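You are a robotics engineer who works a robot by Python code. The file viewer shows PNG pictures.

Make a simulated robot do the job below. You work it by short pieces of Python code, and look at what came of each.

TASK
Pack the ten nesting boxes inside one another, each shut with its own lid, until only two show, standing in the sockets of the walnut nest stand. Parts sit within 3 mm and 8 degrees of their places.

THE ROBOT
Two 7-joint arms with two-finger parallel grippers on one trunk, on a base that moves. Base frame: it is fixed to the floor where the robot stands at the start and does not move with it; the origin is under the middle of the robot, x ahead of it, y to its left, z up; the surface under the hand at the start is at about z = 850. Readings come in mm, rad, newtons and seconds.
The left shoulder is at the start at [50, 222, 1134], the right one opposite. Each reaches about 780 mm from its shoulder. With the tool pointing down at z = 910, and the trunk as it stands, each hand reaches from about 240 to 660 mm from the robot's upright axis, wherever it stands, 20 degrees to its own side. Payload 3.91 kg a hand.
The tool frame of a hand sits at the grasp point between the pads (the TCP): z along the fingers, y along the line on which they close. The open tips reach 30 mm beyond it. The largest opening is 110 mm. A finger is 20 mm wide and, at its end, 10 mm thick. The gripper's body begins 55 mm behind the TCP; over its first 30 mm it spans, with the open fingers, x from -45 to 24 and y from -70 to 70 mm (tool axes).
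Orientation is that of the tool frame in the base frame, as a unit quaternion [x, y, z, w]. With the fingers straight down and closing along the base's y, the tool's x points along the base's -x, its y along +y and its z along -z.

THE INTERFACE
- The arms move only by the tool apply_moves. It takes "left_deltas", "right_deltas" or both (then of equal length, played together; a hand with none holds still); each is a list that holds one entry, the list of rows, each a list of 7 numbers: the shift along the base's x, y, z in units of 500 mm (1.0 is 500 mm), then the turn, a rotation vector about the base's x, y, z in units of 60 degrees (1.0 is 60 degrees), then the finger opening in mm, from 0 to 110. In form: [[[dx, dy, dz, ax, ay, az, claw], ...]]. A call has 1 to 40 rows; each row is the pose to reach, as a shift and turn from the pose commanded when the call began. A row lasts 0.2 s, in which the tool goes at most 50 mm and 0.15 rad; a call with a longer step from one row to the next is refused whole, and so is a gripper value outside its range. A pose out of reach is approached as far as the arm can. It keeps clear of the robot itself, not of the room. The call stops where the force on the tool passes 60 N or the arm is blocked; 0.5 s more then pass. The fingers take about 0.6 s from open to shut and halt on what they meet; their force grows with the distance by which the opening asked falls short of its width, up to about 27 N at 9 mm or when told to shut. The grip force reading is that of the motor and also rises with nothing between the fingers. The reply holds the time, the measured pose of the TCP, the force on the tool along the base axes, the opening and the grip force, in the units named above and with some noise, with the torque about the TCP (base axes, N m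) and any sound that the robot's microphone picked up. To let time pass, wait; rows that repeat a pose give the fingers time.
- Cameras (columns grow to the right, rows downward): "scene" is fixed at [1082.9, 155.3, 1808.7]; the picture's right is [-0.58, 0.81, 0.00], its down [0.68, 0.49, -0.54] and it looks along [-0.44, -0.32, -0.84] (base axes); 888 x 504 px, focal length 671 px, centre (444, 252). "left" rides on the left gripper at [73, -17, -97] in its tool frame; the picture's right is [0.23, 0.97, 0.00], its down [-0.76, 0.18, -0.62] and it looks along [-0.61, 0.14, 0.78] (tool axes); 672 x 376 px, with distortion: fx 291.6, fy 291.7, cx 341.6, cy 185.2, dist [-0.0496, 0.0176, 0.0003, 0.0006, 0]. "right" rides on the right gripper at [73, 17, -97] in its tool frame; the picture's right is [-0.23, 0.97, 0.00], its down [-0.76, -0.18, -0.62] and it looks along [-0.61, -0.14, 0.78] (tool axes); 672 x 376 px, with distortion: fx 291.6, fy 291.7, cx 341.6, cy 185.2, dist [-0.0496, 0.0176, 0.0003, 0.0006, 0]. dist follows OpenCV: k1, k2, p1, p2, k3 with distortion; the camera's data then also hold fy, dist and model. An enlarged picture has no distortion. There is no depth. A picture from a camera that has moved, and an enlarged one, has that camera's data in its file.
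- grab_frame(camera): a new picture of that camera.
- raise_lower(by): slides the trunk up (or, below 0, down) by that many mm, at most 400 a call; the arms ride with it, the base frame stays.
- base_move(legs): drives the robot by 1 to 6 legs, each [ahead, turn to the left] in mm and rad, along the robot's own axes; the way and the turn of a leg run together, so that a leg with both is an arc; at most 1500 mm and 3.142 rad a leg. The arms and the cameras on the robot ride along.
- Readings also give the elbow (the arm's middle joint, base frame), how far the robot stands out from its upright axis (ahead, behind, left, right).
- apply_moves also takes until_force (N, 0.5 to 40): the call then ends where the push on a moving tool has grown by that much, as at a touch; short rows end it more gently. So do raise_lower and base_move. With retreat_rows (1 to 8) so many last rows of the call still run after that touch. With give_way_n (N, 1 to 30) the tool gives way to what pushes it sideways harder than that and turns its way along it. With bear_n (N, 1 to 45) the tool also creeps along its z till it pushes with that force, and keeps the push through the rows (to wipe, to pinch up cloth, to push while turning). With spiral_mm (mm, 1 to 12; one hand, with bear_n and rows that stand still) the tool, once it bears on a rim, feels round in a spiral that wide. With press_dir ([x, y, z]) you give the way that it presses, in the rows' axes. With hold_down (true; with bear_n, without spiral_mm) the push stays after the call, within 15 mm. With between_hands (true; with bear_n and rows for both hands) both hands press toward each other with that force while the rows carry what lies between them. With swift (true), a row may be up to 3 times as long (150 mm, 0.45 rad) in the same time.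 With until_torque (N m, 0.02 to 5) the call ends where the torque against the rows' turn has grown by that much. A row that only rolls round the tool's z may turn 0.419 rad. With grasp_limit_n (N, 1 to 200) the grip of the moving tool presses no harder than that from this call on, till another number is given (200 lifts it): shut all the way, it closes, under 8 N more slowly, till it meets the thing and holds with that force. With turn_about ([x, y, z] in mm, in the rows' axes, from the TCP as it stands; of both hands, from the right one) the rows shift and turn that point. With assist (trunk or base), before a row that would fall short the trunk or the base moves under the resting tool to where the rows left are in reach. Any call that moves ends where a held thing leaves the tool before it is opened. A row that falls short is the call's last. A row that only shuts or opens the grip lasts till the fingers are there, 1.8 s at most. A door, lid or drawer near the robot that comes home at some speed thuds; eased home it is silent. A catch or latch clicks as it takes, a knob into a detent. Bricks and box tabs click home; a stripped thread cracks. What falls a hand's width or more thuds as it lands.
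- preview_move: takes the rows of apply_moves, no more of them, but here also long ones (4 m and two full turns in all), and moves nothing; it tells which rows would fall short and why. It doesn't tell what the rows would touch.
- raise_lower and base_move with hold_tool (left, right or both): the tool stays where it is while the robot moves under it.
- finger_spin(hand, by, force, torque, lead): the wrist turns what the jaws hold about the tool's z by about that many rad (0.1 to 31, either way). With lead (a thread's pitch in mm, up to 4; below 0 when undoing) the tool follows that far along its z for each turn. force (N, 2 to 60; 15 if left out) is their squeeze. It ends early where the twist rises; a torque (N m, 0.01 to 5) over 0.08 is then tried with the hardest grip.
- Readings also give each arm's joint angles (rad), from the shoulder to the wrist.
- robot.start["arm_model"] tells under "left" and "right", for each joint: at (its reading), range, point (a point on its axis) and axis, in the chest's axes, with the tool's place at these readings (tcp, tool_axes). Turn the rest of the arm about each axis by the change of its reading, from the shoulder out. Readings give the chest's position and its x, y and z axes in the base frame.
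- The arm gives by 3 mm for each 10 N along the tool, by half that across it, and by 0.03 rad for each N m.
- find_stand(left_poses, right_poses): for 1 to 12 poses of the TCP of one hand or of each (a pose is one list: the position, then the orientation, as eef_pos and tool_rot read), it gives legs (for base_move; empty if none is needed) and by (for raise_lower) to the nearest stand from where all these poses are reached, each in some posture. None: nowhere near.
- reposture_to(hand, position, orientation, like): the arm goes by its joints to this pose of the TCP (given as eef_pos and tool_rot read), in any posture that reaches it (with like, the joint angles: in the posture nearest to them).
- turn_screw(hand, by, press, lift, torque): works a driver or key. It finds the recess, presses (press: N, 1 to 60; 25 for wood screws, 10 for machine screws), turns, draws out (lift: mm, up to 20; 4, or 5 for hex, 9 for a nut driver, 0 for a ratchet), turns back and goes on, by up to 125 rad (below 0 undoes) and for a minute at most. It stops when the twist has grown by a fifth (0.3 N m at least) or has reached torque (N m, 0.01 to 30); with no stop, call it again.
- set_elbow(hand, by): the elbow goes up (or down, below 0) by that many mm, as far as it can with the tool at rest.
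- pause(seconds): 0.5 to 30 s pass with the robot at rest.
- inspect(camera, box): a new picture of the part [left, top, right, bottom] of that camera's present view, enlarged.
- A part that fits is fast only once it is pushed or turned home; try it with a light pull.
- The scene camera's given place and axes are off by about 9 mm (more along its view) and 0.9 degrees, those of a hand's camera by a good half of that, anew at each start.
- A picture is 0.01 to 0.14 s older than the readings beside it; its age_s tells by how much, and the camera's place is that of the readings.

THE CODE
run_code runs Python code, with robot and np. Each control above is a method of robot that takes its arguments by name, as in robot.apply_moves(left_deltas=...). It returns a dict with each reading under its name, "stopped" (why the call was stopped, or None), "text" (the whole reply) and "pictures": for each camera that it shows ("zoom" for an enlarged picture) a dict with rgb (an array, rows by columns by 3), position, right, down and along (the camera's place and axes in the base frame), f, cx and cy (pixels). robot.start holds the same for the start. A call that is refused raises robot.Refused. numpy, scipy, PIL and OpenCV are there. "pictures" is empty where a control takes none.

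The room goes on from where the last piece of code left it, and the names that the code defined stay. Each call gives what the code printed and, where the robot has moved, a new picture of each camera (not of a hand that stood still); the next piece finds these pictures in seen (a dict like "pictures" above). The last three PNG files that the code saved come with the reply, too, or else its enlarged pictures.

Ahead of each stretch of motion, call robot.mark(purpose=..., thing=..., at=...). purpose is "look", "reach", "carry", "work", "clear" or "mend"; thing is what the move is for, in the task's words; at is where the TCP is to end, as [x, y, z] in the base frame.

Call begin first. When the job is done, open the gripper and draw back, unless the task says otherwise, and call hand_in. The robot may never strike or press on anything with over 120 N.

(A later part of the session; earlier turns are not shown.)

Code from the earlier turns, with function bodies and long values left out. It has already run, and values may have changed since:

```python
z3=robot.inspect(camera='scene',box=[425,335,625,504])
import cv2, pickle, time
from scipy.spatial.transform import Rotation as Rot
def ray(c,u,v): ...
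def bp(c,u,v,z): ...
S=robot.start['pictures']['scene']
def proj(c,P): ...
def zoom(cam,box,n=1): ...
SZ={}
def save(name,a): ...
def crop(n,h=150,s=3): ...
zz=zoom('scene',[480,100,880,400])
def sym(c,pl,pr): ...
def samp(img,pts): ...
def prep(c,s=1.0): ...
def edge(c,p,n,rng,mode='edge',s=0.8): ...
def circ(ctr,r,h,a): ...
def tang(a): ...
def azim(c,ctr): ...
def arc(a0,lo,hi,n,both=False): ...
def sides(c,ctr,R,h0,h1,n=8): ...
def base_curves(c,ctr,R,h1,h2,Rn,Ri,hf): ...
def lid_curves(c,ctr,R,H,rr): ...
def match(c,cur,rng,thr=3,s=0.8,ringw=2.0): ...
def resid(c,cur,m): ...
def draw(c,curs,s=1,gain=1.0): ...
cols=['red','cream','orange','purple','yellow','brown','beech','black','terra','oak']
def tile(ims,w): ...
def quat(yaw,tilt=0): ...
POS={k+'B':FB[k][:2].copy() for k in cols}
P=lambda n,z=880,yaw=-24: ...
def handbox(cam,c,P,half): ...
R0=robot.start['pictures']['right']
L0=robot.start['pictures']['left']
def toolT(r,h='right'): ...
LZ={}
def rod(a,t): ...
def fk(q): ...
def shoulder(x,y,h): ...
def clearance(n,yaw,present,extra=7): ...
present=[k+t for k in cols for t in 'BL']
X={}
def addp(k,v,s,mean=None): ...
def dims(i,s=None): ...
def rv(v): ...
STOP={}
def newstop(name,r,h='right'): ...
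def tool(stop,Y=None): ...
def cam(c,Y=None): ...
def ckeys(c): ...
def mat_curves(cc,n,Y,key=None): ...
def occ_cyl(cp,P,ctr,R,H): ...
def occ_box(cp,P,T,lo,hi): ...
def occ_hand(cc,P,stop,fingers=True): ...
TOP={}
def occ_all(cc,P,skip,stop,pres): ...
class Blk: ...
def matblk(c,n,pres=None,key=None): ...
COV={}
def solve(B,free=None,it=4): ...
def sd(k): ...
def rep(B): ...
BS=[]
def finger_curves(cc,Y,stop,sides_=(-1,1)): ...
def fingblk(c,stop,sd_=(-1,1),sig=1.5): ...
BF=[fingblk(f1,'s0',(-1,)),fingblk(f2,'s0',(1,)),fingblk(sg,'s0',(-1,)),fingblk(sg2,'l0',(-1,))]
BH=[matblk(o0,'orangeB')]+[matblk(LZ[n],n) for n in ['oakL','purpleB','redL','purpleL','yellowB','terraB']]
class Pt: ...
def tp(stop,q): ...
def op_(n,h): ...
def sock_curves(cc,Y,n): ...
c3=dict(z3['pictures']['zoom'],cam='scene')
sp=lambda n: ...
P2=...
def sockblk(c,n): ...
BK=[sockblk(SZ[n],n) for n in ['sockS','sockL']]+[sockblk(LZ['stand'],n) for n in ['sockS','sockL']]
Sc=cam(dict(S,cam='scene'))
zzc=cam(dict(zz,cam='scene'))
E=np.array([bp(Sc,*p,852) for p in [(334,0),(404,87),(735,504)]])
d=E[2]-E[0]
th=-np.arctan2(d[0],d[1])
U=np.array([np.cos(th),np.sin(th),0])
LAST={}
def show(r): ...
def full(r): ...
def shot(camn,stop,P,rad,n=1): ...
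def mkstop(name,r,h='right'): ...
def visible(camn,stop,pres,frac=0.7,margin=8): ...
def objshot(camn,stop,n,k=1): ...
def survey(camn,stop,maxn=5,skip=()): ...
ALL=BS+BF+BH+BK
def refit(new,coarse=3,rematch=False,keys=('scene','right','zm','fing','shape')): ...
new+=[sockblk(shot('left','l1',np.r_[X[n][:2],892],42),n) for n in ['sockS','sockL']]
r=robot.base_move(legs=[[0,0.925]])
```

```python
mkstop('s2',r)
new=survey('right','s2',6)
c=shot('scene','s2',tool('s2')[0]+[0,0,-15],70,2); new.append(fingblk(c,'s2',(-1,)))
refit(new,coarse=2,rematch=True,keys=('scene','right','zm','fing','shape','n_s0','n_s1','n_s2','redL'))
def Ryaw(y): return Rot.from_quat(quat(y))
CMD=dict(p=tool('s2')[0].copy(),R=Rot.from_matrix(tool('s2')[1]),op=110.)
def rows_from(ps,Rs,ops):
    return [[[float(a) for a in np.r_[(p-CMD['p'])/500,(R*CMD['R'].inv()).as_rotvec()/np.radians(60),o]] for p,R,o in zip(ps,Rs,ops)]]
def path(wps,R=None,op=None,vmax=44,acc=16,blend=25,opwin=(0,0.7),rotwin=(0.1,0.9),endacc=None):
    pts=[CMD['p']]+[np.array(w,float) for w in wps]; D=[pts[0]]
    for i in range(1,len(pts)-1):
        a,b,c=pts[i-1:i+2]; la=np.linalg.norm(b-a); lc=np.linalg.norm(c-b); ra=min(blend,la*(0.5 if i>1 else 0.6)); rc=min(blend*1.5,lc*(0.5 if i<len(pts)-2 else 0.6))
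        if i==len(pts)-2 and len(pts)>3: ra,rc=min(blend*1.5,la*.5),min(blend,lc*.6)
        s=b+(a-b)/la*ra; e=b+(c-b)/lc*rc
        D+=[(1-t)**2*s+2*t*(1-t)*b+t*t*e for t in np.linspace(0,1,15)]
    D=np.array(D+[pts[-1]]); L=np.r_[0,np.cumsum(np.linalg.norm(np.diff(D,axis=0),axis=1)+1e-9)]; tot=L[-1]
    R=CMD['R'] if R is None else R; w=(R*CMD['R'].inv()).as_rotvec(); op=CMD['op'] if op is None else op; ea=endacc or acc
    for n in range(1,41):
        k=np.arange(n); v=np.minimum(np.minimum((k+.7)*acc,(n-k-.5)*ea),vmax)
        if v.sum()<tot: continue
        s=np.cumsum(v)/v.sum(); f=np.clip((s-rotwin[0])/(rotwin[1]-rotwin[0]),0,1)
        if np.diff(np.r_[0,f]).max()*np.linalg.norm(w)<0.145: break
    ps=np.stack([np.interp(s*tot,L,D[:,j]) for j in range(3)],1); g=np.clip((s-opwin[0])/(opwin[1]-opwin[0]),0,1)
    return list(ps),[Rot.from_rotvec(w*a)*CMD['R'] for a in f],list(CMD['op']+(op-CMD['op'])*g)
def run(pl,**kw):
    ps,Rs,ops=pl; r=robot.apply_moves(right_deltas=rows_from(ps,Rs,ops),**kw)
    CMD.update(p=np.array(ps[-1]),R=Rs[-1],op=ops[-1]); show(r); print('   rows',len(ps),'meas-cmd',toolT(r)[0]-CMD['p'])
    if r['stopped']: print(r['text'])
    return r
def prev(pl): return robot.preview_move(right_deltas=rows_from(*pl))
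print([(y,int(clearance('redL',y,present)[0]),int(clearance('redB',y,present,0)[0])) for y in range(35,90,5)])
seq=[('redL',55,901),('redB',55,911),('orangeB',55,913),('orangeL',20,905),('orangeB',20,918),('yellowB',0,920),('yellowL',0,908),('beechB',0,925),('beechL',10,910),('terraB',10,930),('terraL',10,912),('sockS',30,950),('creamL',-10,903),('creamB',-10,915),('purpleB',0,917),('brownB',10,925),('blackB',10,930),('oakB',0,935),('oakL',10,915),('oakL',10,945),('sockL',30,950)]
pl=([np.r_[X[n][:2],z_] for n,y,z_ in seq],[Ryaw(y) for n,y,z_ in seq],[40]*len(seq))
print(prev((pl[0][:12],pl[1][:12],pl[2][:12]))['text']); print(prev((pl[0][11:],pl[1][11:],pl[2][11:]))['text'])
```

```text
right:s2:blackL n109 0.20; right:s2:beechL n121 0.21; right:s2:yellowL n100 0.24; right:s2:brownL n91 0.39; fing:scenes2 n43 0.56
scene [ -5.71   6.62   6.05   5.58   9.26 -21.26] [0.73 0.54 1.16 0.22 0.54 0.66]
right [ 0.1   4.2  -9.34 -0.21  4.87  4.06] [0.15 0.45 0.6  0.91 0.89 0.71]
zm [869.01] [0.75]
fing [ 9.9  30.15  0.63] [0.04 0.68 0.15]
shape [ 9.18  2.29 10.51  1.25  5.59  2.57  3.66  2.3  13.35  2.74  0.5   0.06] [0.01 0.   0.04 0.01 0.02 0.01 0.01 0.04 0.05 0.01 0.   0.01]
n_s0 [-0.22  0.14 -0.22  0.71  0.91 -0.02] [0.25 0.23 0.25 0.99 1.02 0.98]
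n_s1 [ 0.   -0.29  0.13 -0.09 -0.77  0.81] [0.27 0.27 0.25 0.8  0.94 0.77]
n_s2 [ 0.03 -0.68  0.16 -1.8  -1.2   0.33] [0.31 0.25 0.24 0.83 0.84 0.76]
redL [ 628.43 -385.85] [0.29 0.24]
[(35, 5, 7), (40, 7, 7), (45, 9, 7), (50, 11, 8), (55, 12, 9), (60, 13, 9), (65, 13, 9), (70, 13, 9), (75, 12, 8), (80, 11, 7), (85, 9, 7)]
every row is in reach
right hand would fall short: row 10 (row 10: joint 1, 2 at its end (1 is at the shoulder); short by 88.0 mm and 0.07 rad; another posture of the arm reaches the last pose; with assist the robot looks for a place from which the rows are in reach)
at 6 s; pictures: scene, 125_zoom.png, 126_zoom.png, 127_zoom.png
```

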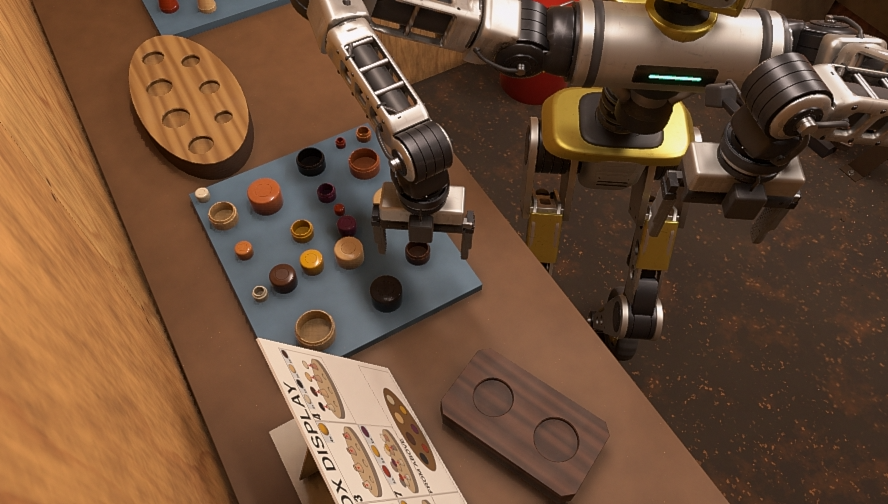

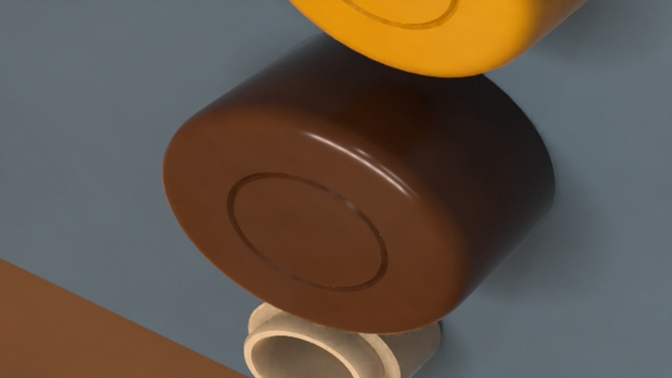

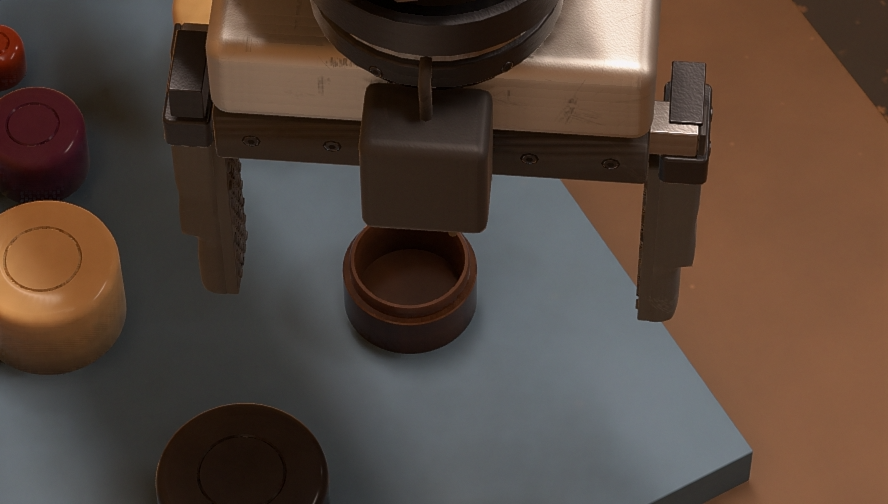

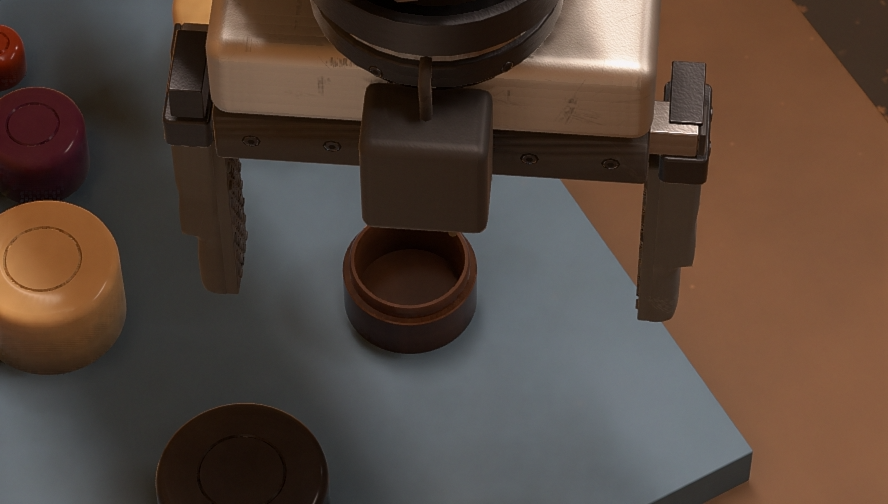

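```python
zm=lambda:X['zm'][0]
p=X['redL']
robot.mark(purpose='reach',thing='red lid (smallest nesting box)',at=[float(p[0]),float(p[1]),float(zm()+34.5)])
r=run(path([[p[0],p[1],968],[p[0],p[1],zm()+30+19]],Ryaw(57),31,endacc=12)); full(r)
mkstop('s3',r)
def fshot(stop,n=1):
    p,M=tool(stop); w=STOP[stop]['op']/2
    return [fingblk(shot('right',stop,p+M@[0,s*w,18],20,n),stop,(s,)) for s in (-1,1)]
new=survey('right','s3',4)
print('pred',X['redL'])
refit(new,coarse=2,keys=('right','zm','fing','shape','n_s3','redL'))
fb=fshot('s3')
for b in fb: b.match(0.6)
rep(fb)
save('a.png',tile([b.pic(1,1.6) for b in new[:2]+fb],2))
c=shot('scene','s3',np.r_[X['redL'],885],40); save('b.png',c['rgb']*1.6)
```

```text
t 8.5 stop None pos [ 628.2 -386.1  918.3] yaw 56.97 zaxis(mrad) [-0.15  4.47] F [-1.1, -0.1, -0.2] T [0.01, 0.0, 0.02] open 30.9 grip 0.1
    {"right joints allow a turn about the tool's z of": [4.189, -2.443]}
   rows 9 meas-cmd [-0.23 -0.25  0.29]
{'right_joint angles': [0.719, 2.189, -1.222, 2.128, 1.792, -1.012, -0.459], 'right_elbow': [406.1, -495.3, 1255.7], 'robot x, y, heading': [192.0, -67.1, 0.573], 'chest position': [189.3, -68.8, 1133.5], 'chest axes': [[0.8413, 0.5406, 0.0], [-0.5406, 0.8413, 0.0001], [0.0001, 0.0, 1.0]], 'left_eef_pos': [533.7, 142.5, 1182.7]}
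pred [ 628.43 -385.85]
right:s3:purpleB n222 0.31; right:s3:redL n120 0.41; right:s3:oakL n1 1.12; right:s3:purpleL n98 0.21
right [ 0.1   4.17 -9.58 -0.89  4.89  4.48] [0.14 0.44 0.59 0.78 0.81 0.65]
zm [868.51] [0.74]
fing [ 9.91 30.15  0.69] [0.04 0.68 0.14]
shape [ 9.2   2.29 10.58  1.25  5.6   2.58  3.66  2.33 13.33  2.75  0.5   0.06] [0.01 0.   0.04 0.01 0.02 0.01 0.01 0.04 0.04 0.01 0.   0.01]
n_s3 [-0.13  0.5   0.94  1.55 -0.65  0.66] [0.21 0.21 0.2  0.91 0.93 0.74]
redL [ 628.69 -386.27] [0.24 0.19]
fing:rights3 n37 3.02; fing:rights3 n37 2.32
at 8 s; pictures: scene, right, a.png, b.png
```

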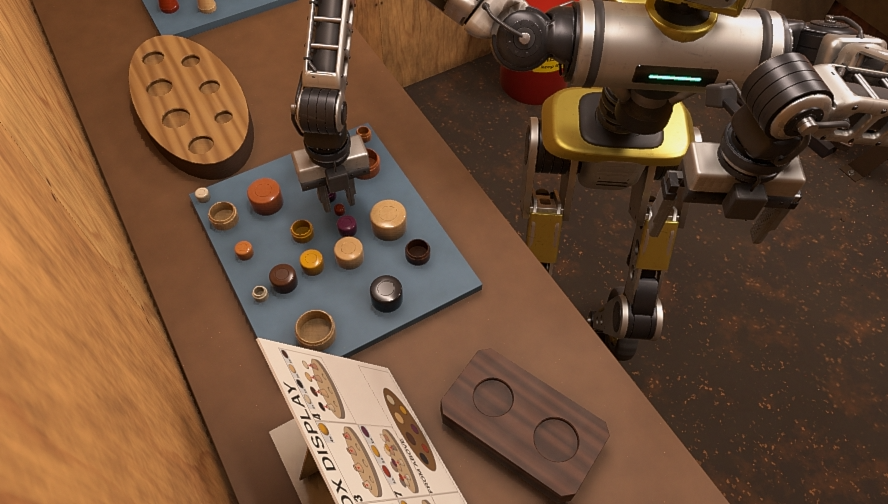

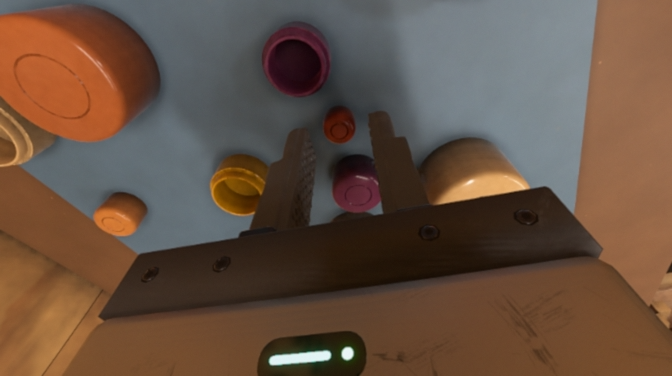

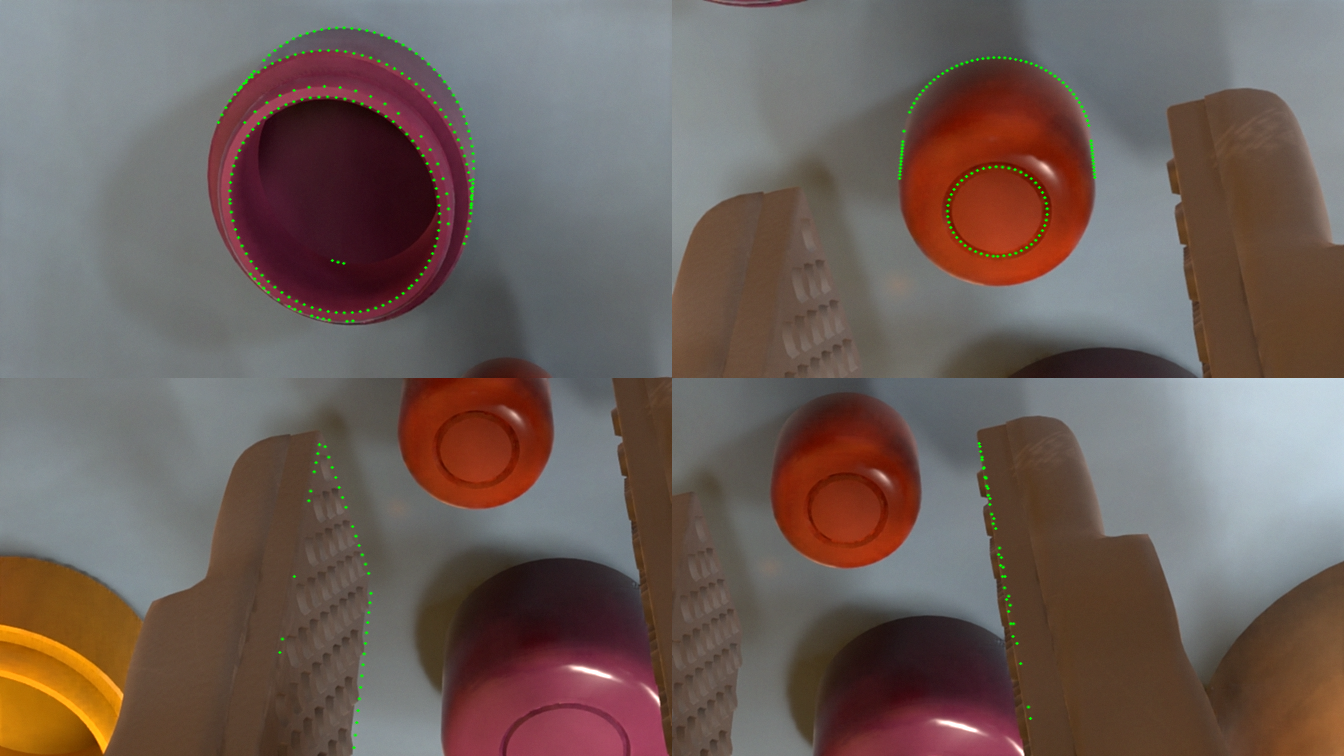

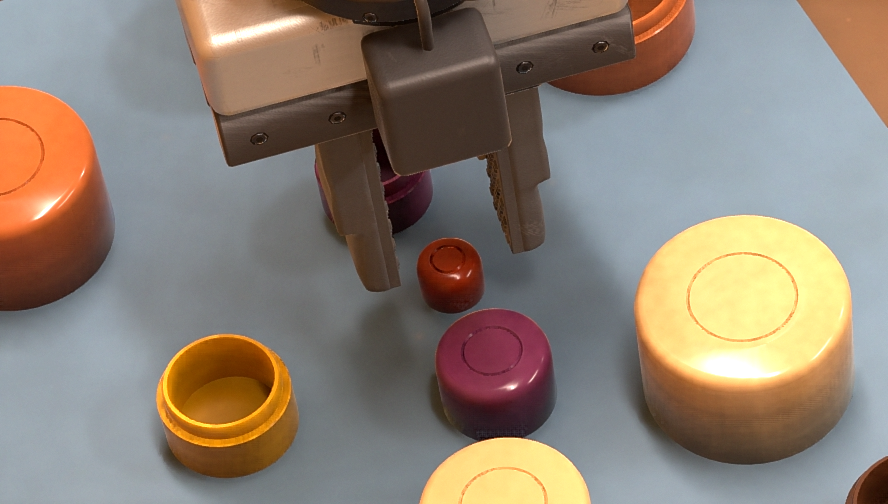

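```python
print(r['text'])
sv=dict(CMD); CMD.update(p=tool('s2')[0].copy(),R=Rot.from_matrix(tool('s2')[1]),op=110.)
pl=path([[628.4,-385.9,968],[628.4,-385.9,918]],Ryaw(57),31,endacc=12); print(np.c_[np.array(pl[0]),pl[2]]); CMD.update(sv)
ALL.remove(new[2])
def locate(n,stop,guess=None,coarse=4,camn='scene'):
    d=dims(cols.index(n[:-1])); h=d['h2'] if n[-1]=='B' else d['H']; g=X[n] if guess is None else guess
    addp('tmp',g,20); c=shot(camn,stop,np.r_[g,zm()+h/2],np.hypot(d['R'],h/2)+6); b=matblk(c,n,key='tmp')
    b.match(0.6,coarse=coarse)
    if len(b.res(X))<20: return None,b
    solve([b],free=['tmp'],it=2); b.match(0.4); solve([b],free=['tmp'],it=2); return X['tmp'].copy(),b
Sc=cam(dict(S,cam='scene'))
for n in present:
    q,b=locate(n,'s3',guess=bp(cam(c),742,296,zm()+38)[:2] if n=='oakL' else None)
    print(n,None if q is None else (q-X[n],len(b.res(X)),round(np.median(np.abs(b.res(X)))*b.px,2)))
save('a.png',zoom('scene',[180,110,490,365])['rgb'])
```

```text
time_s: 8.5
left_eef_pos: [533.7, 142.5, 1182.7]
left_tool_rot: [-0.282, 0.959, 0.0, 0.0]
left_force: [-0.2, 0.8, 0.3]
left_ft_torque: [-0.02, 0.02, 0.0]
left_opening: 110.0
left_grasp_force: 0.0
left_joint angles: [2.061, 0.155, -1.419, 1.337, 2.009, -1.885, 1.292]
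left_elbow: [315.9, 306.6, 1276.2]
right_eef_pos: [628.2, -386.1, 918.3]
right_tool_rot: [-0.477, 0.879, 0.002, 0.001]
right_force: [-1.1, -0.1, -0.2]
right_ft_torque: [0.01, 0.0, 0.02]
right_opening: 30.9
right_grasp_force: 0.1
right_joint angles: [0.719, 2.189, -1.222, 2.128, 1.792, -1.012, -0.459]
right_elbow: [406.1, -495.3, 1255.7]
right joints allow a turn about the tool's z of: [4.189, -2.443]
trunk travel left (down, up): [-376.0, 107.0]
robot x, y, heading: [192.0, -67.1, 0.573]
stands out: [448.0, 293.0, 312.0, 565.0]
chest position: [189.3, -68.8, 1133.5]
chest axes: [[0.8413, 0.5406, 0.0], [-0.5406, 0.8413, 0.0001], [0.0001, 0.0, 1.0]]
[[ 658.25 -191.02  998.14  105.24]
 [ 654.4  -216.18  994.25   93.68]
 [ 648.28 -256.15  988.07   75.33]
 [ 642.04 -296.86  981.77   56.63]
 [ 635.8  -337.57  975.47   37.93]
 [ 630.02 -375.33  966.08   31.  ]
 [ 628.41 -385.82  940.72   31.  ]
 [ 628.4  -385.9   923.68   31.  ]
 [ 628.4  -385.9   918.     31.  ]]
redB None
redL (array([-0.05,  0.07]), 95, np.float64(0.41))
creamB (array([ 0.  , -0.01]), 235, np.float64(0.19))
creamL (array([ 0.02, -0.08]), 122, np.float64(0.28))
orangeB None
orangeL (array([ 0.13, -0.02]), 122, np.float64(0.29))
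purpleB None
purpleL (array([ 0.09, -0.01]), 102, np.float64(0.22))
yellowB (array([-0.03, -0.01]), 236, np.float64(0.19))
yellowL (array([0.04, 0.05]), 118, np.float64(0.2))
brownB (array([-0.06, -0.  ]), 238, np.float64(0.18))
brownL (array([0.03, 0.01]), 115, np.float64(0.15))
beechB (array([ 0.01, -0.01]), 238, np.float64(0.17))
beechL (array([0.06, 0.03]), 124, np.float64(0.13))
blackB None
blackL (array([-0.  ,  0.01]), 123, np.float64(0.1))
terraB (array([-0.26, -0.16]), 30, np.float64(0.12))
terraL (array([ 0.02, -0.02]), 121, np.float64(0.19))
oakB (array([ 0.01, -0.03]), 225, np.float64(0.2))
oakL (array([25.81, 15.52]), 122, np.float64(0.16))
at 8 s; pictures: a.png
```

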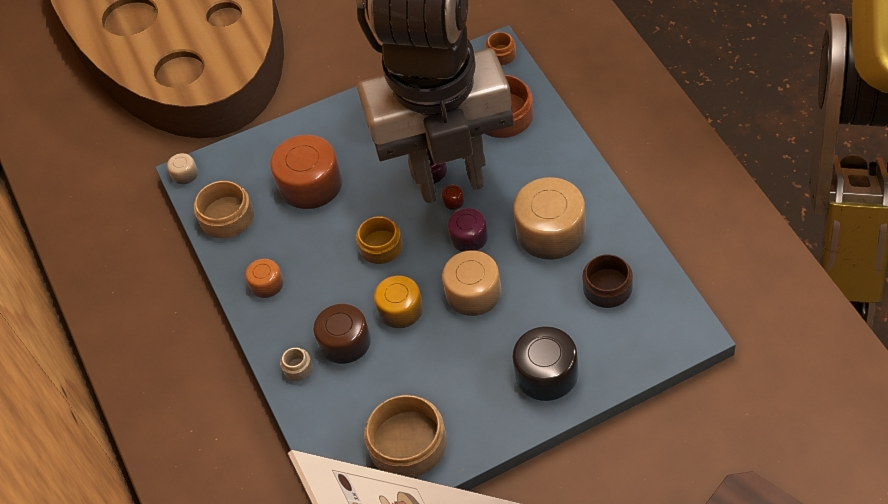

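```python
q,b=locate('oakL','s3',guess=X['oakL']+[25.8,15.5])
def retire(n):
    ALL[:]=[b for b in ALL if n not in b.keys]
retire('oakL'); addp('oakL',q,1.0); POS['oakL']=q.copy()
edge0=edge
def edge(c,p,n,rng,mode='edge',s=0.8):
    if mode=='edge' or mode<3.3: return edge0(c,p,n,rng,mode,s)
    sc=mode/0.55; img=prep(c,s); ts=np.arange(-rng,rng+1e-6,0.2); N=n[:,None,:]; P=p[:,None,:]+ts[None,:,None]*N; G=[]
    for w in np.array([.3,.36,.42])*sc:
        a=(samp(img,P-(w+.8)*N)-samp(img,P-(w-.8)*N)).sum(-1); b=(samp(img,P+(w+.8)*N)-samp(img,P+(w-.8)*N)).sum(-1); G.append(np.sqrt(np.maximum(a,0)*np.maximum(b,0)))
    g=np.max(G,0); i=g.argmax(1); q=p+ts[i][:,None]*n; H,W=img.shape[:2]
    return q,g.max(1),(i>0)&(i<len(ts)-1)&(q[:,0]>6)&(q[:,0]<W-6)&(q[:,1]>6)&(q[:,1]<H-6)
for b in ALL:
    if b.c['cam']=='left': b.sig=2.0
for i in range(2):
    for b in ALL: b.match(0.4)
    solve(ALL,it=2)
rep([b for b in ALL if b.c.get('stop') in('s2','s3')])
for k in ('scene','right','zm','fing','shape','n_s3','redL'): print(k,X[k],sd(k))
def tip(stop,z=30): p,M=tool(stop); return p+M[:,2]*z
err=X['redL']-tip('s3',27)[:2]; print('err',err,'tip z',tip('s3')[2]-zm())
def grasp_plan(stop,n,hz,shut=None):
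    err=X[n]-tip(stop,26)[:2]; dz=zm()+hz-tip(stop)[2]; tgt=CMD['p']+np.r_[err,dz]
    ps,Rs,ops=path([tgt],acc=12,endacc=8)
    for p in ps: p[:2]=tgt[:2]
    shut=0. if shut is None else shut
    return ps+[tgt],Rs+[Rs[-1]],ops+[shut]
r=run(grasp_plan('s3','redL',4.3))
mkstop('s4',r)
c1=shot('right','s4',np.r_[X['redL'],zm()+7],16); c2=shot('scene','s4',np.r_[X['redL'],zm()+7],16)
save('a.png',np.hstack([cv2.resize(c1['rgb'],(896,504))*1.6,cv2.resize(c2['rgb'][168:336,300:588],None,fx=3,fy=3,interpolation=cv2.INTER_CUBIC)*1.8]))
```

```text
right:s2:blackL n108 0.22; right:s2:beechL n121 0.23; right:s2:yellowL n100 0.29; right:s2:brownL n93 0.35; fing:scenes2 n43 0.56; right:s3:purpleB n222 0.26; right:s3:redL n118 0.33; right:s3:purpleL n99 0.22
scene [ -6.63   6.44   4.59   5.01   9.88 -21.1 ] [0.8  0.59 1.09 0.34 0.64 0.64]
right [ 0.16  4.11 -9.57 -1.21  4.52  4.45] [0.14 0.45 0.59 0.81 0.85 0.68]
zm [868.56] [0.74]
fing [ 9.91 30.15  0.73] [0.04 0.68 0.15]
shape [ 9.22  2.29 10.44  1.25  5.58  2.6   3.68  2.15 13.29  2.76  0.5   0.06] [0.01 0.   0.04 0.01 0.03 0.01 0.01 0.05 0.05 0.01 0.   0.01]
n_s3 [-0.1   0.48  0.96  1.72 -1.09  0.3 ] [0.21 0.22 0.21 0.93 0.93 0.8 ]
redL [ 628.76 -386.28] [0.24 0.2 ]
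err [ 0.64 -0.83] tip z 20.69859559495501
t 9.9 stop None pos [ 629.9 -387.2  900.3] yaw 56.82 zaxis(mrad) [0. 0.] F [0.0, 0.0, -0.3] T [0.01, 0.05, -0.02] open 17.8 grip 27.1
    {"right joints allow a turn about the tool's z of": [4.189, -2.443]}
   rows 4 meas-cmd [ 0.83 -0.52 -1.31]
at 10 s; pictures: scene, right, a.png
```

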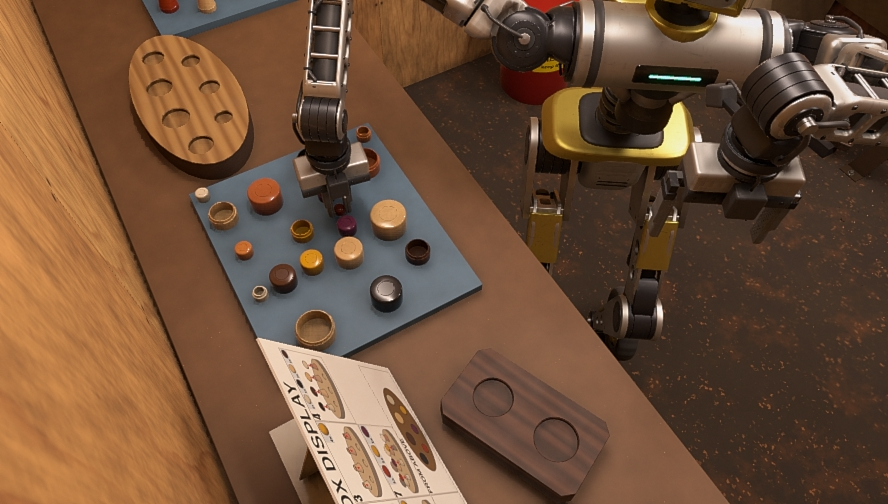

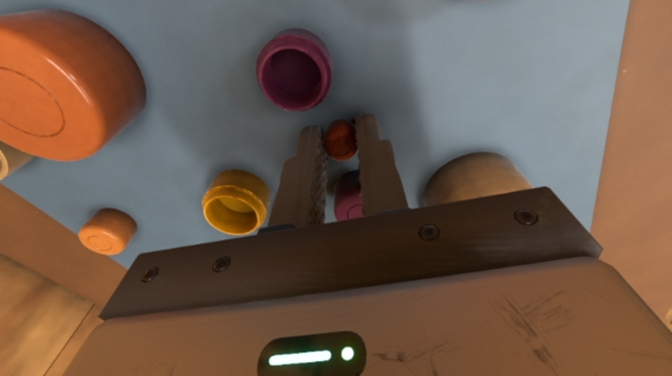

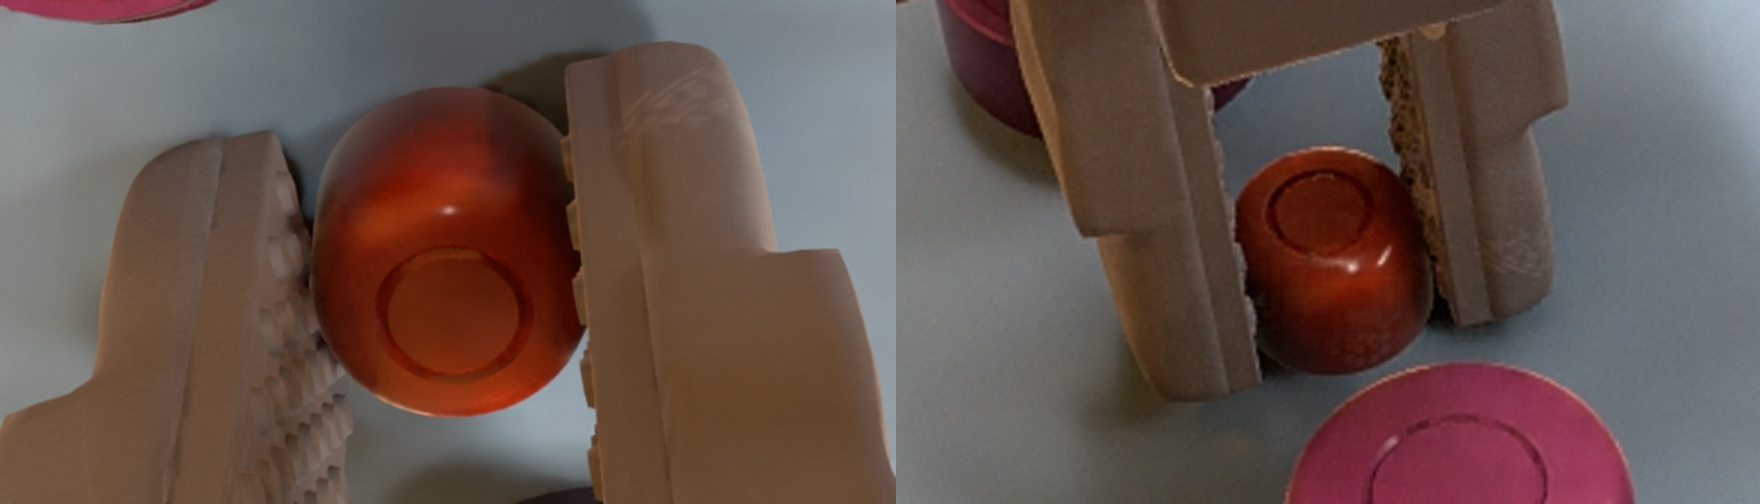

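```python
def local(cc,o,Q):
    l=dict(position=(cc['position']-o)@Q); return l
def toworld(cur,o,Q): return {k:(o+P@Q.T,T@Q.T) for k,(P,T) in cur.items()}
FLIP=np.diag([-1.,1,-1])
def heldframe(stop,key,Y=None):
    Y=X if Y is None else Y; p,M=tool(stop,Y); h=Y[key]; return p+M@h[:3], M@rv(np.r_[h[3:5],0]/1000)@FLIP
def heldblk(c,col,key,gap=None,sig=1.0):
    i=cols.index(col); stop=c['stop']
    def fn(cc,Y):
        d=dims(i,Y['shape']); o,Q=heldframe(stop,key,Y); l=local(cc,o,Q); cur=lid_curves(l,np.zeros(3),d['RL'],d['H'],d['rr'])
        if gap:
            b=base_curves(l,np.array([0,0,-d['h1']-Y[gap][0]]),d['R'],d['h1'],d['h2'],d['Rn'],d['Ri'],d['hf'])
            cur['bot']=b['bot']; cur['bside']=b['side']
        return toworld(cur,o,Q)
    pres=list(present)
    return Blk(c,['shape',key,'n_'+stop]+([gap] if gap else []),fn,lambda cc,P,k:occ_all(cc,P,[col+'L',col+'B'],stop,pres),sig=sig,name='held:'+c['cam'])
def heldshots(stop,col,key,below=0,n=1):
    d=dims(cols.index(col)); o,Q=heldframe(stop,key); P=o+[0,0,(d['H']-below)/2]; rad=np.hypot(d['R'],(d['H']+below)/2)+2
    return shot('right',stop,P,rad,n),shot('scene',stop,P,rad,n+1)
def lfit(B,free,coarse=1.5):
    for b in B: b.match(0.6,coarse=coarse)
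    solve(B,free=free,it=2)
    for i in range(2):
        for b in B: b.match(0.4)
        solve(B,free=free,it=2)
    rep(B)
    for k in free:
        if k in COV['ix']: print(' ',k,X[k],sd(k))
present.remove('redL')
p,M=tool('s4'); addp('h_red',np.r_[(np.r_[X['redL'],zm()]-p)@M*[1,0,1],0,0],[1.5,.5,1.5,10,30])
B=survey('right','s4',3)+[heldblk(c1,'red','h_red'),heldblk(c2,'red','h_red')]
lfit(B,['n_s4','h_red']); print(heldframe('s4','h_red')[0],X['redL'],zm(),[b.c['age_s'] for b in B])
print([ (b.c['age_s'],b.c['position']) for b in ALL if b.c.get('stop')=='s3'], STOP['s3']['pic'])
print([b.c['position'] for b in B], STOP['s4']['pic'])
save('a.png',tile([b.pic(1,1.6) for b in B[:-1]][-4:],2) if len(B)==5 else B[-2].pic())
```

```text
right:s4:purpleB n232 0.23; right:s4:terraL n44 0.99; right:s4:yellowB n177 0.27; held:right n86 0.27; held:scene n66 0.34
  n_s4 [ 0.16 -0.66 -0.54 -0.8  -0.35 -0.79] [0.02 0.02 0.06 0.77 0.55 0.24]
  h_red [-0.62  1.73 30.92  0.42 -3.15] [0.05 0.04 0.07 4.28 4.99]
[ 628.97 -386.42  868.84] [ 628.76 -386.28] 868.5611039925042 [0.026, 0.026, 0.026, 0.026, 0.074]
[(0.038, array([ 575.2, -438. , 1014.4])), (0.038, array([ 575.2, -438. , 1014.4])), (0.038, array([ 575.2, -438. , 1014.4]))] {'position': array([ 575.2, -438. , 1014.4]), 'right': array([-0.69,  0.72,  0.  ]), 'down': array([0.57, 0.54, 0.62]), 'along': array([ 0.45,  0.43, -0.78]), 'f': 291.6, 'cx': 341.6, 'cy': 185.2, 'fy': 291.7, 'dist': array([-0.05,  0.02,  0.  ,  0.  ,  0.  ]), 'model': 'radial', 'age_s': 0.038}
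[array([ 575.5, -437.7,  998.6]), array([ 575.5, -437.7,  998.6]), array([ 575.5, -437.7,  998.6]), array([ 575.5, -437.7,  998.6]), array([1082.9,  155.3, 1808.7])] {'position': array([ 575.5, -437.7,  998.6]), 'right': array([-0.69,  0.72,  0.  ]), 'down': array([0.56, 0.54, 0.63]), 'along': array([ 0.45,  0.43, -0.78]), 'f': 291.6, 'cx': 341.6, 'cy': 185.2, 'fy': 291.7, 'dist': array([-0.05,  0.02,  0.  ,  0.  ,  0.  ]), 'model': 'radial', 'age_s': 0.026}
at 10 s; pictures: a.png
```

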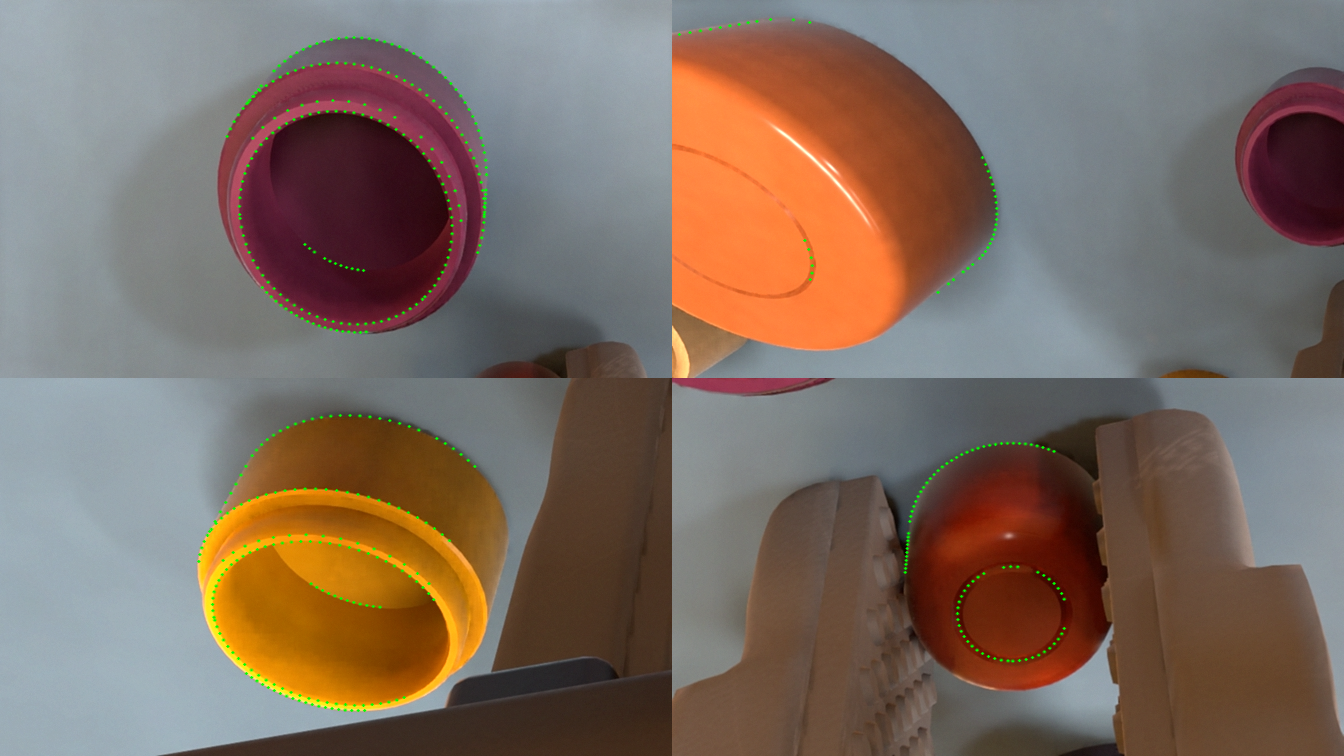

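```python
def mount(h):
    s=1 if h=='right' else -1
    A=np.array([[-0.227*s,0.974,0],[-0.7615,-0.1775*s,-0.6237],[-0.6073,-0.1415*s,0.7817]]).T; u,_,v=np.linalg.svd(A); return np.array([73,17*s,-97.]),u@v
def fixstop(name,h):
    s=STOP[name]; c=s['pic']; mp,mA=mount(h); A=np.stack([c['right'],c['down'],c['along']],1); u,_,v=np.linalg.svd(A@mA.T); M=u@v; p=c['position']-M@mp
    p2,M2=toolT(s['r'],h); d=np.r_[p2-p,Rot.from_matrix(M2@M.T).as_rotvec()*1000]; s['T']=(p,M); s['d']=d
    addp('n_'+name,d*0.4,[.35,.35,.35,1.2,1.2,1.2]); return d
STOP['s0']['pic']=R0; STOP['l0']['pic']=L0
for n in STOP: print(n,fixstop(n,'left' if n[0]=='l' else 'right'),STOP[n]['T'][0],STOP[n]['T'][1][:2,2]*1000)
def mkstop(name,r,h='right'):
    newstop(name,r,h)
    pic=r['pictures'].get(h) or robot.grab_frame(camera=h)['pictures'][h]
    STOP[name]['pic']={k:v for k,v in pic.items() if k!='rgb'}; fixstop(name,h); STOP[name]['cmd']=dict(CMD)
ALL+= [B[0],B[2]]
for b in fb: b.match(0.6)
solve(ALL,it=3)
ALL+=[fb[0]]
for i in range(2):
    for b in ALL: b.match(0.4)
    solve(ALL,it=2)
rep([b for b in ALL if b.c.get('stop') in('s2','s3','s4')])
for k in ['scene','right','left','zm','fing','shape','redL']+['n_'+n for n in STOP]: print(k,X[k],sd(k))
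p,M=tool('s4'); addp('h_red',np.r_[(np.r_[X['redL'],zm()]-p)@M*[1,0,1],0,0],[1.5,.5,1.5,10,30])
lfit(B[3:],['h_red']); print(heldframe('s4','h_red')[0],tool('s4')[0]-CMD['p'],tool('s3')[0]-[628.43,-385.85,918.01])
```

```text
s0 [-0.88  0.65 -0.47  3.88  0.49 -1.8 ] [ 335.78 -348.55 1000.77] [ 0.49 -1.88]
l0 [ 1.02 -1.65 -1.15 -1.02 -0.93 -2.05] [ 402.98   -6.75 1184.35] [-0.93  1.02]
s1 [-0.19  0.47 -0.25 -0.41 -0.48 -0.4 ] [ 387.09 -508.97 1000.25] [-0.48  0.41]
l1 [-0.69  1.   -1.45  0.5  -0.67 -1.23] [ 566.89 -211.8  1183.85] [-0.67 -0.5 ]
s2 [-0.78  0.94 -0.46 -0.66 -2.16  2.24] [ 660.28 -180.74 1000.36] [-2.16  0.66]
s3 [-1.08  0.02  0.91  3.57 -0.91  2.74] [ 629.28 -386.12  917.39] [-1.06  0.91]
s4 [ 0.08 -1.55 -1.52 -2.55  1.54 -0.13] [ 629.82 -385.65  901.82] [1.54 2.55]
right:s2:blackL n109 0.21; right:s2:beechL n121 0.21; right:s2:yellowL n100 0.30; right:s2:brownL n92 0.33; fing:scenes2 n48 0.45; right:s3:purpleB n220 0.27; right:s3:redL n118 0.35; right:s3:purpleL n98 0.24; right:s4:purpleB n233 0.21; right:s4:yellowB n193 0.22; fing:rights3 n29 0.40
scene [ -4.46   7.35   1.62   5.4    8.15 -22.78] [0.75 0.58 1.03 0.33 0.61 0.6 ]
right [-0.43  5.18 -9.61 -1.36  4.94  2.22] [0.13 0.44 0.59 0.71 0.78 0.6 ]
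left [  1.77   2.34   5.58 -11.74   2.55 -14.05] [0.35 0.63 0.61 0.99 0.99 1.  ]
zm [868.89] [0.73]
fing [ 9.83 30.23  0.85] [0.04 0.68 0.12]
shape [ 9.25  2.3  10.43  1.26  5.57  2.62  3.69  2.12 13.3   2.76  0.5   0.05] [0.01 0.   0.04 0.01 0.02 0.01 0.01 0.04 0.05 0.01 0.   0.01]
redL [ 629.69 -386.02] [0.21 0.18]
n_s0 [-0.83  0.47 -0.53  2.57  1.81 -0.75] [0.24 0.22 0.23 0.98 0.99 0.94]
n_l0 [ 0.34 -0.7  -0.71 -0.74 -0.45 -1.06] [0.29 0.26 0.25 0.86 0.91 0.86]
n_s1 [ 0.01  0.04 -0.23 -0.47 -0.62  0.32] [0.23 0.24 0.24 0.99 0.92 0.9 ]
n_l1 [ 0.01  0.17 -0.54  0.58 -0.71  0.21] [0.29 0.26 0.26 0.85 0.91 0.87]
n_s2 [-0.21  0.24 -0.03 -0.83 -0.55  0.86] [0.23 0.21 0.2  0.78 0.77 0.65]
n_s3 [-0.34  0.4   0.98  2.9  -1.15  0.89] [0.18 0.19 0.18 0.91 0.91 0.74]
n_s4 [-0.02 -0.69 -0.7  -1.23  0.31 -0.56] [0.18 0.18 0.18 0.93 0.74 0.69]
held:right n82 0.23; held:scene n66 0.44
  h_red [-0.1   0.06 32.01 -2.    1.75] [0.04 0.04 0.06 4.14 4.76]
[ 629.85 -386.19  869.11] [ 0.73  0.33 -0.5 ] [0.51 0.13 0.36]
at 10 s; pictures: none, as the robot has not moved
```

```python
OFF=np.array([0.6,0.25,-0.2]); NS=[4]
def stop_(r):
    NS[0]+=1; n='s%d'%NS[0]; mkstop(n,r); return n
def tcp_for(world,key,R): return np.array(world)-R.as_matrix()@X[key][:3]-OFF
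def fl(p): return [float(a) for a in p]
def baseblk(c,n,heldcol=None,hkey=None,below=0):
    pres=list(present); stop=c['stop']
    def occ(cc,P,k):
        m=occ_all(cc,P,[n],stop,pres)
        if heldcol:
            d=dims(cols.index(heldcol)); o,Q=heldframe(stop,hkey); m|=occ_cyl(cc['position'],P,o-[0,0,below+.3],d['R']+.6,d['H']+below+.6)
        if n in TOP:
            d=dims(cols.index(n[:-1])-2); m|=occ_cyl(cc['position'],P,np.r_[X[n],zm()],d['R']+.8,TOP[n])
            if k=='fl': m[:]=True
        return m
    return Blk(c,['shape','zm',n],lambda cc,Y:mat_curves(cc,n,Y),occ,name=c['cam']+':'+n)
def panel(c,blks,gain=1.6,box=None):
    cc=cam(c); curs=[{a:(P[b.m[a][2]],T) for a,(P,T) in b.cur()[1].items() if a in b.m} for b in blks]
    if c['cam']!='scene': return draw(cc,curs,2,gain)[:,222:1122]
    uv=np.vstack([proj(cc,P) for cur in curs for P,T in cur.values() if len(P)]); m=(uv.min(0)+uv.max(0))/2; h=min(np.ptp(uv,axis=0).max()/2+25,251); k=378/h
    im=draw(cc,curs,k,gain); x0=int(np.clip(m[0]*k-378,0,im.shape[1]-756)); y0=int(np.clip(m[1]*k-378,0,im.shape[0]-756)); return im[y0:y0+756,x0:x0+756]
def measure(stop,col,n,gap=None,aux=2,coarse=2):
    key='h_'+col; d=dims(cols.index(col)); db=dims(cols.index(n[:-1])); o,Q=heldframe(stop,key); below=d['h1'] if gap else 0
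    top=o[2]+d['H']; P=np.r_[(o[:2]+X[n])/2,(top+zm())/2]; rad=np.hypot(db['R'],(top-zm())/2)+1
    c1=shot('right',stop,P,rad,2); c2=shot('scene',stop,P,rad,2)
    retire(n); h0=X[key].copy(); b0=X[n].copy(); addp(key,h0,[.3,.2,.3,5,15]); addp(n,b0,0.5)
    B=[heldblk(c1,col,key,gap),baseblk(c1,n,col,key,below),heldblk(c2,col,key,gap),baseblk(c2,n,col,key,below)]
    A=survey('right',stop,aux,skip=[n]) if aux else []
    for b in A:
        b.sig=2; b.occ=(lambda f:lambda cc,P,k:f(cc,P,k)|occ_cyl(cc['position'],P,o-[0,0,below],d['R']+1,d['H']+below+1))(b.occ)
    lfit(B+A,['n_'+stop,key,n]+([gap] if gap else []),coarse)
    o,Q=heldframe(stop,key); bot=o-Q[:,2]*(below+(X[gap][0] if gap else 0)); err=X[n]-bot[:2]
    print('  slip',X[key]-h0,'base moved',X[n]-b0,'tool-cmd',tool(stop)[0]-CMD['p'])
    print('  ERR',err,'bottom above mat %.2f'%(bot[2]-zm()),'h1 %.2f h2 %.2f'%(db['h1'],db['h2']),'tilt mrad',Q[:2,2]*1000)
    save('a.png',np.hstack([panel(c1,B[:2]),panel(c2,B[2:])]))
    return err,bot[2]-zm()
d=dims(0); R_=CMD['R']; tgt=tcp_for(np.r_[X['redB'],zm()+d['h2']+4],'h_red',R_)
robot.mark(purpose='carry',thing='red lid onto the red box',at=fl(tgt-[0,0,9.6]))
zt=zm()+32+44
r=run(path([np.r_[CMD['p'][:2],zt],np.r_[tgt[:2],zt],tgt],blend=14,endacc=10))
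s=stop_(r); err,hb=measure(s,'red','redB')
```

```text
t 11.9 stop None pos [ 534.  -465.9  944.8] yaw 56.97 zaxis(mrad) [-1.76 -0.95] F [0.3, -0.7, 0.6] T [-0.01, 0.01, 0.02] open 17.8 grip 27.4
    {'right hand out of reach, approached as far as the arm can': 'row 6 (row 6: joint 2 at its end (1 is at the shoulder); short by 7.0 mm and 0.0 rad)', "right joints allow a turn about the tool's z of": [3.665, -2.094]}
   rows 9 meas-cmd [20.54 19.2  23.7 ]
held:right n72 0.40; right:redB n223 0.32; held:scene n63 0.31; scene:redB n64 0.25; right:s5:orangeB n217 0.31; right:s5:blackB n196 0.20
  n_s5 [ 0.49 -0.72  0.32  0.61 -1.29 -0.22] [0.06 0.06 0.06 0.95 0.82 0.4 ]
  h_red [ -0.35   0.1   32.18  -3.95 -11.75] [0.06 0.05 0.08 4.05 7.23]
  redB [ 514.05 -484.7 ] [0.03 0.02]
  slip [ -0.24   0.04   0.18  -1.96 -13.5 ] base moved [-0.01  0.03] tool-cmd [21.38 19.83 23.75]
  ERR [-20.76 -19.74] bottom above mat 43.77 h1 10.43 h2 16.00 tilt mrad [  1.04 -11.02]
at 12 s; pictures: scene, right, a.png
```

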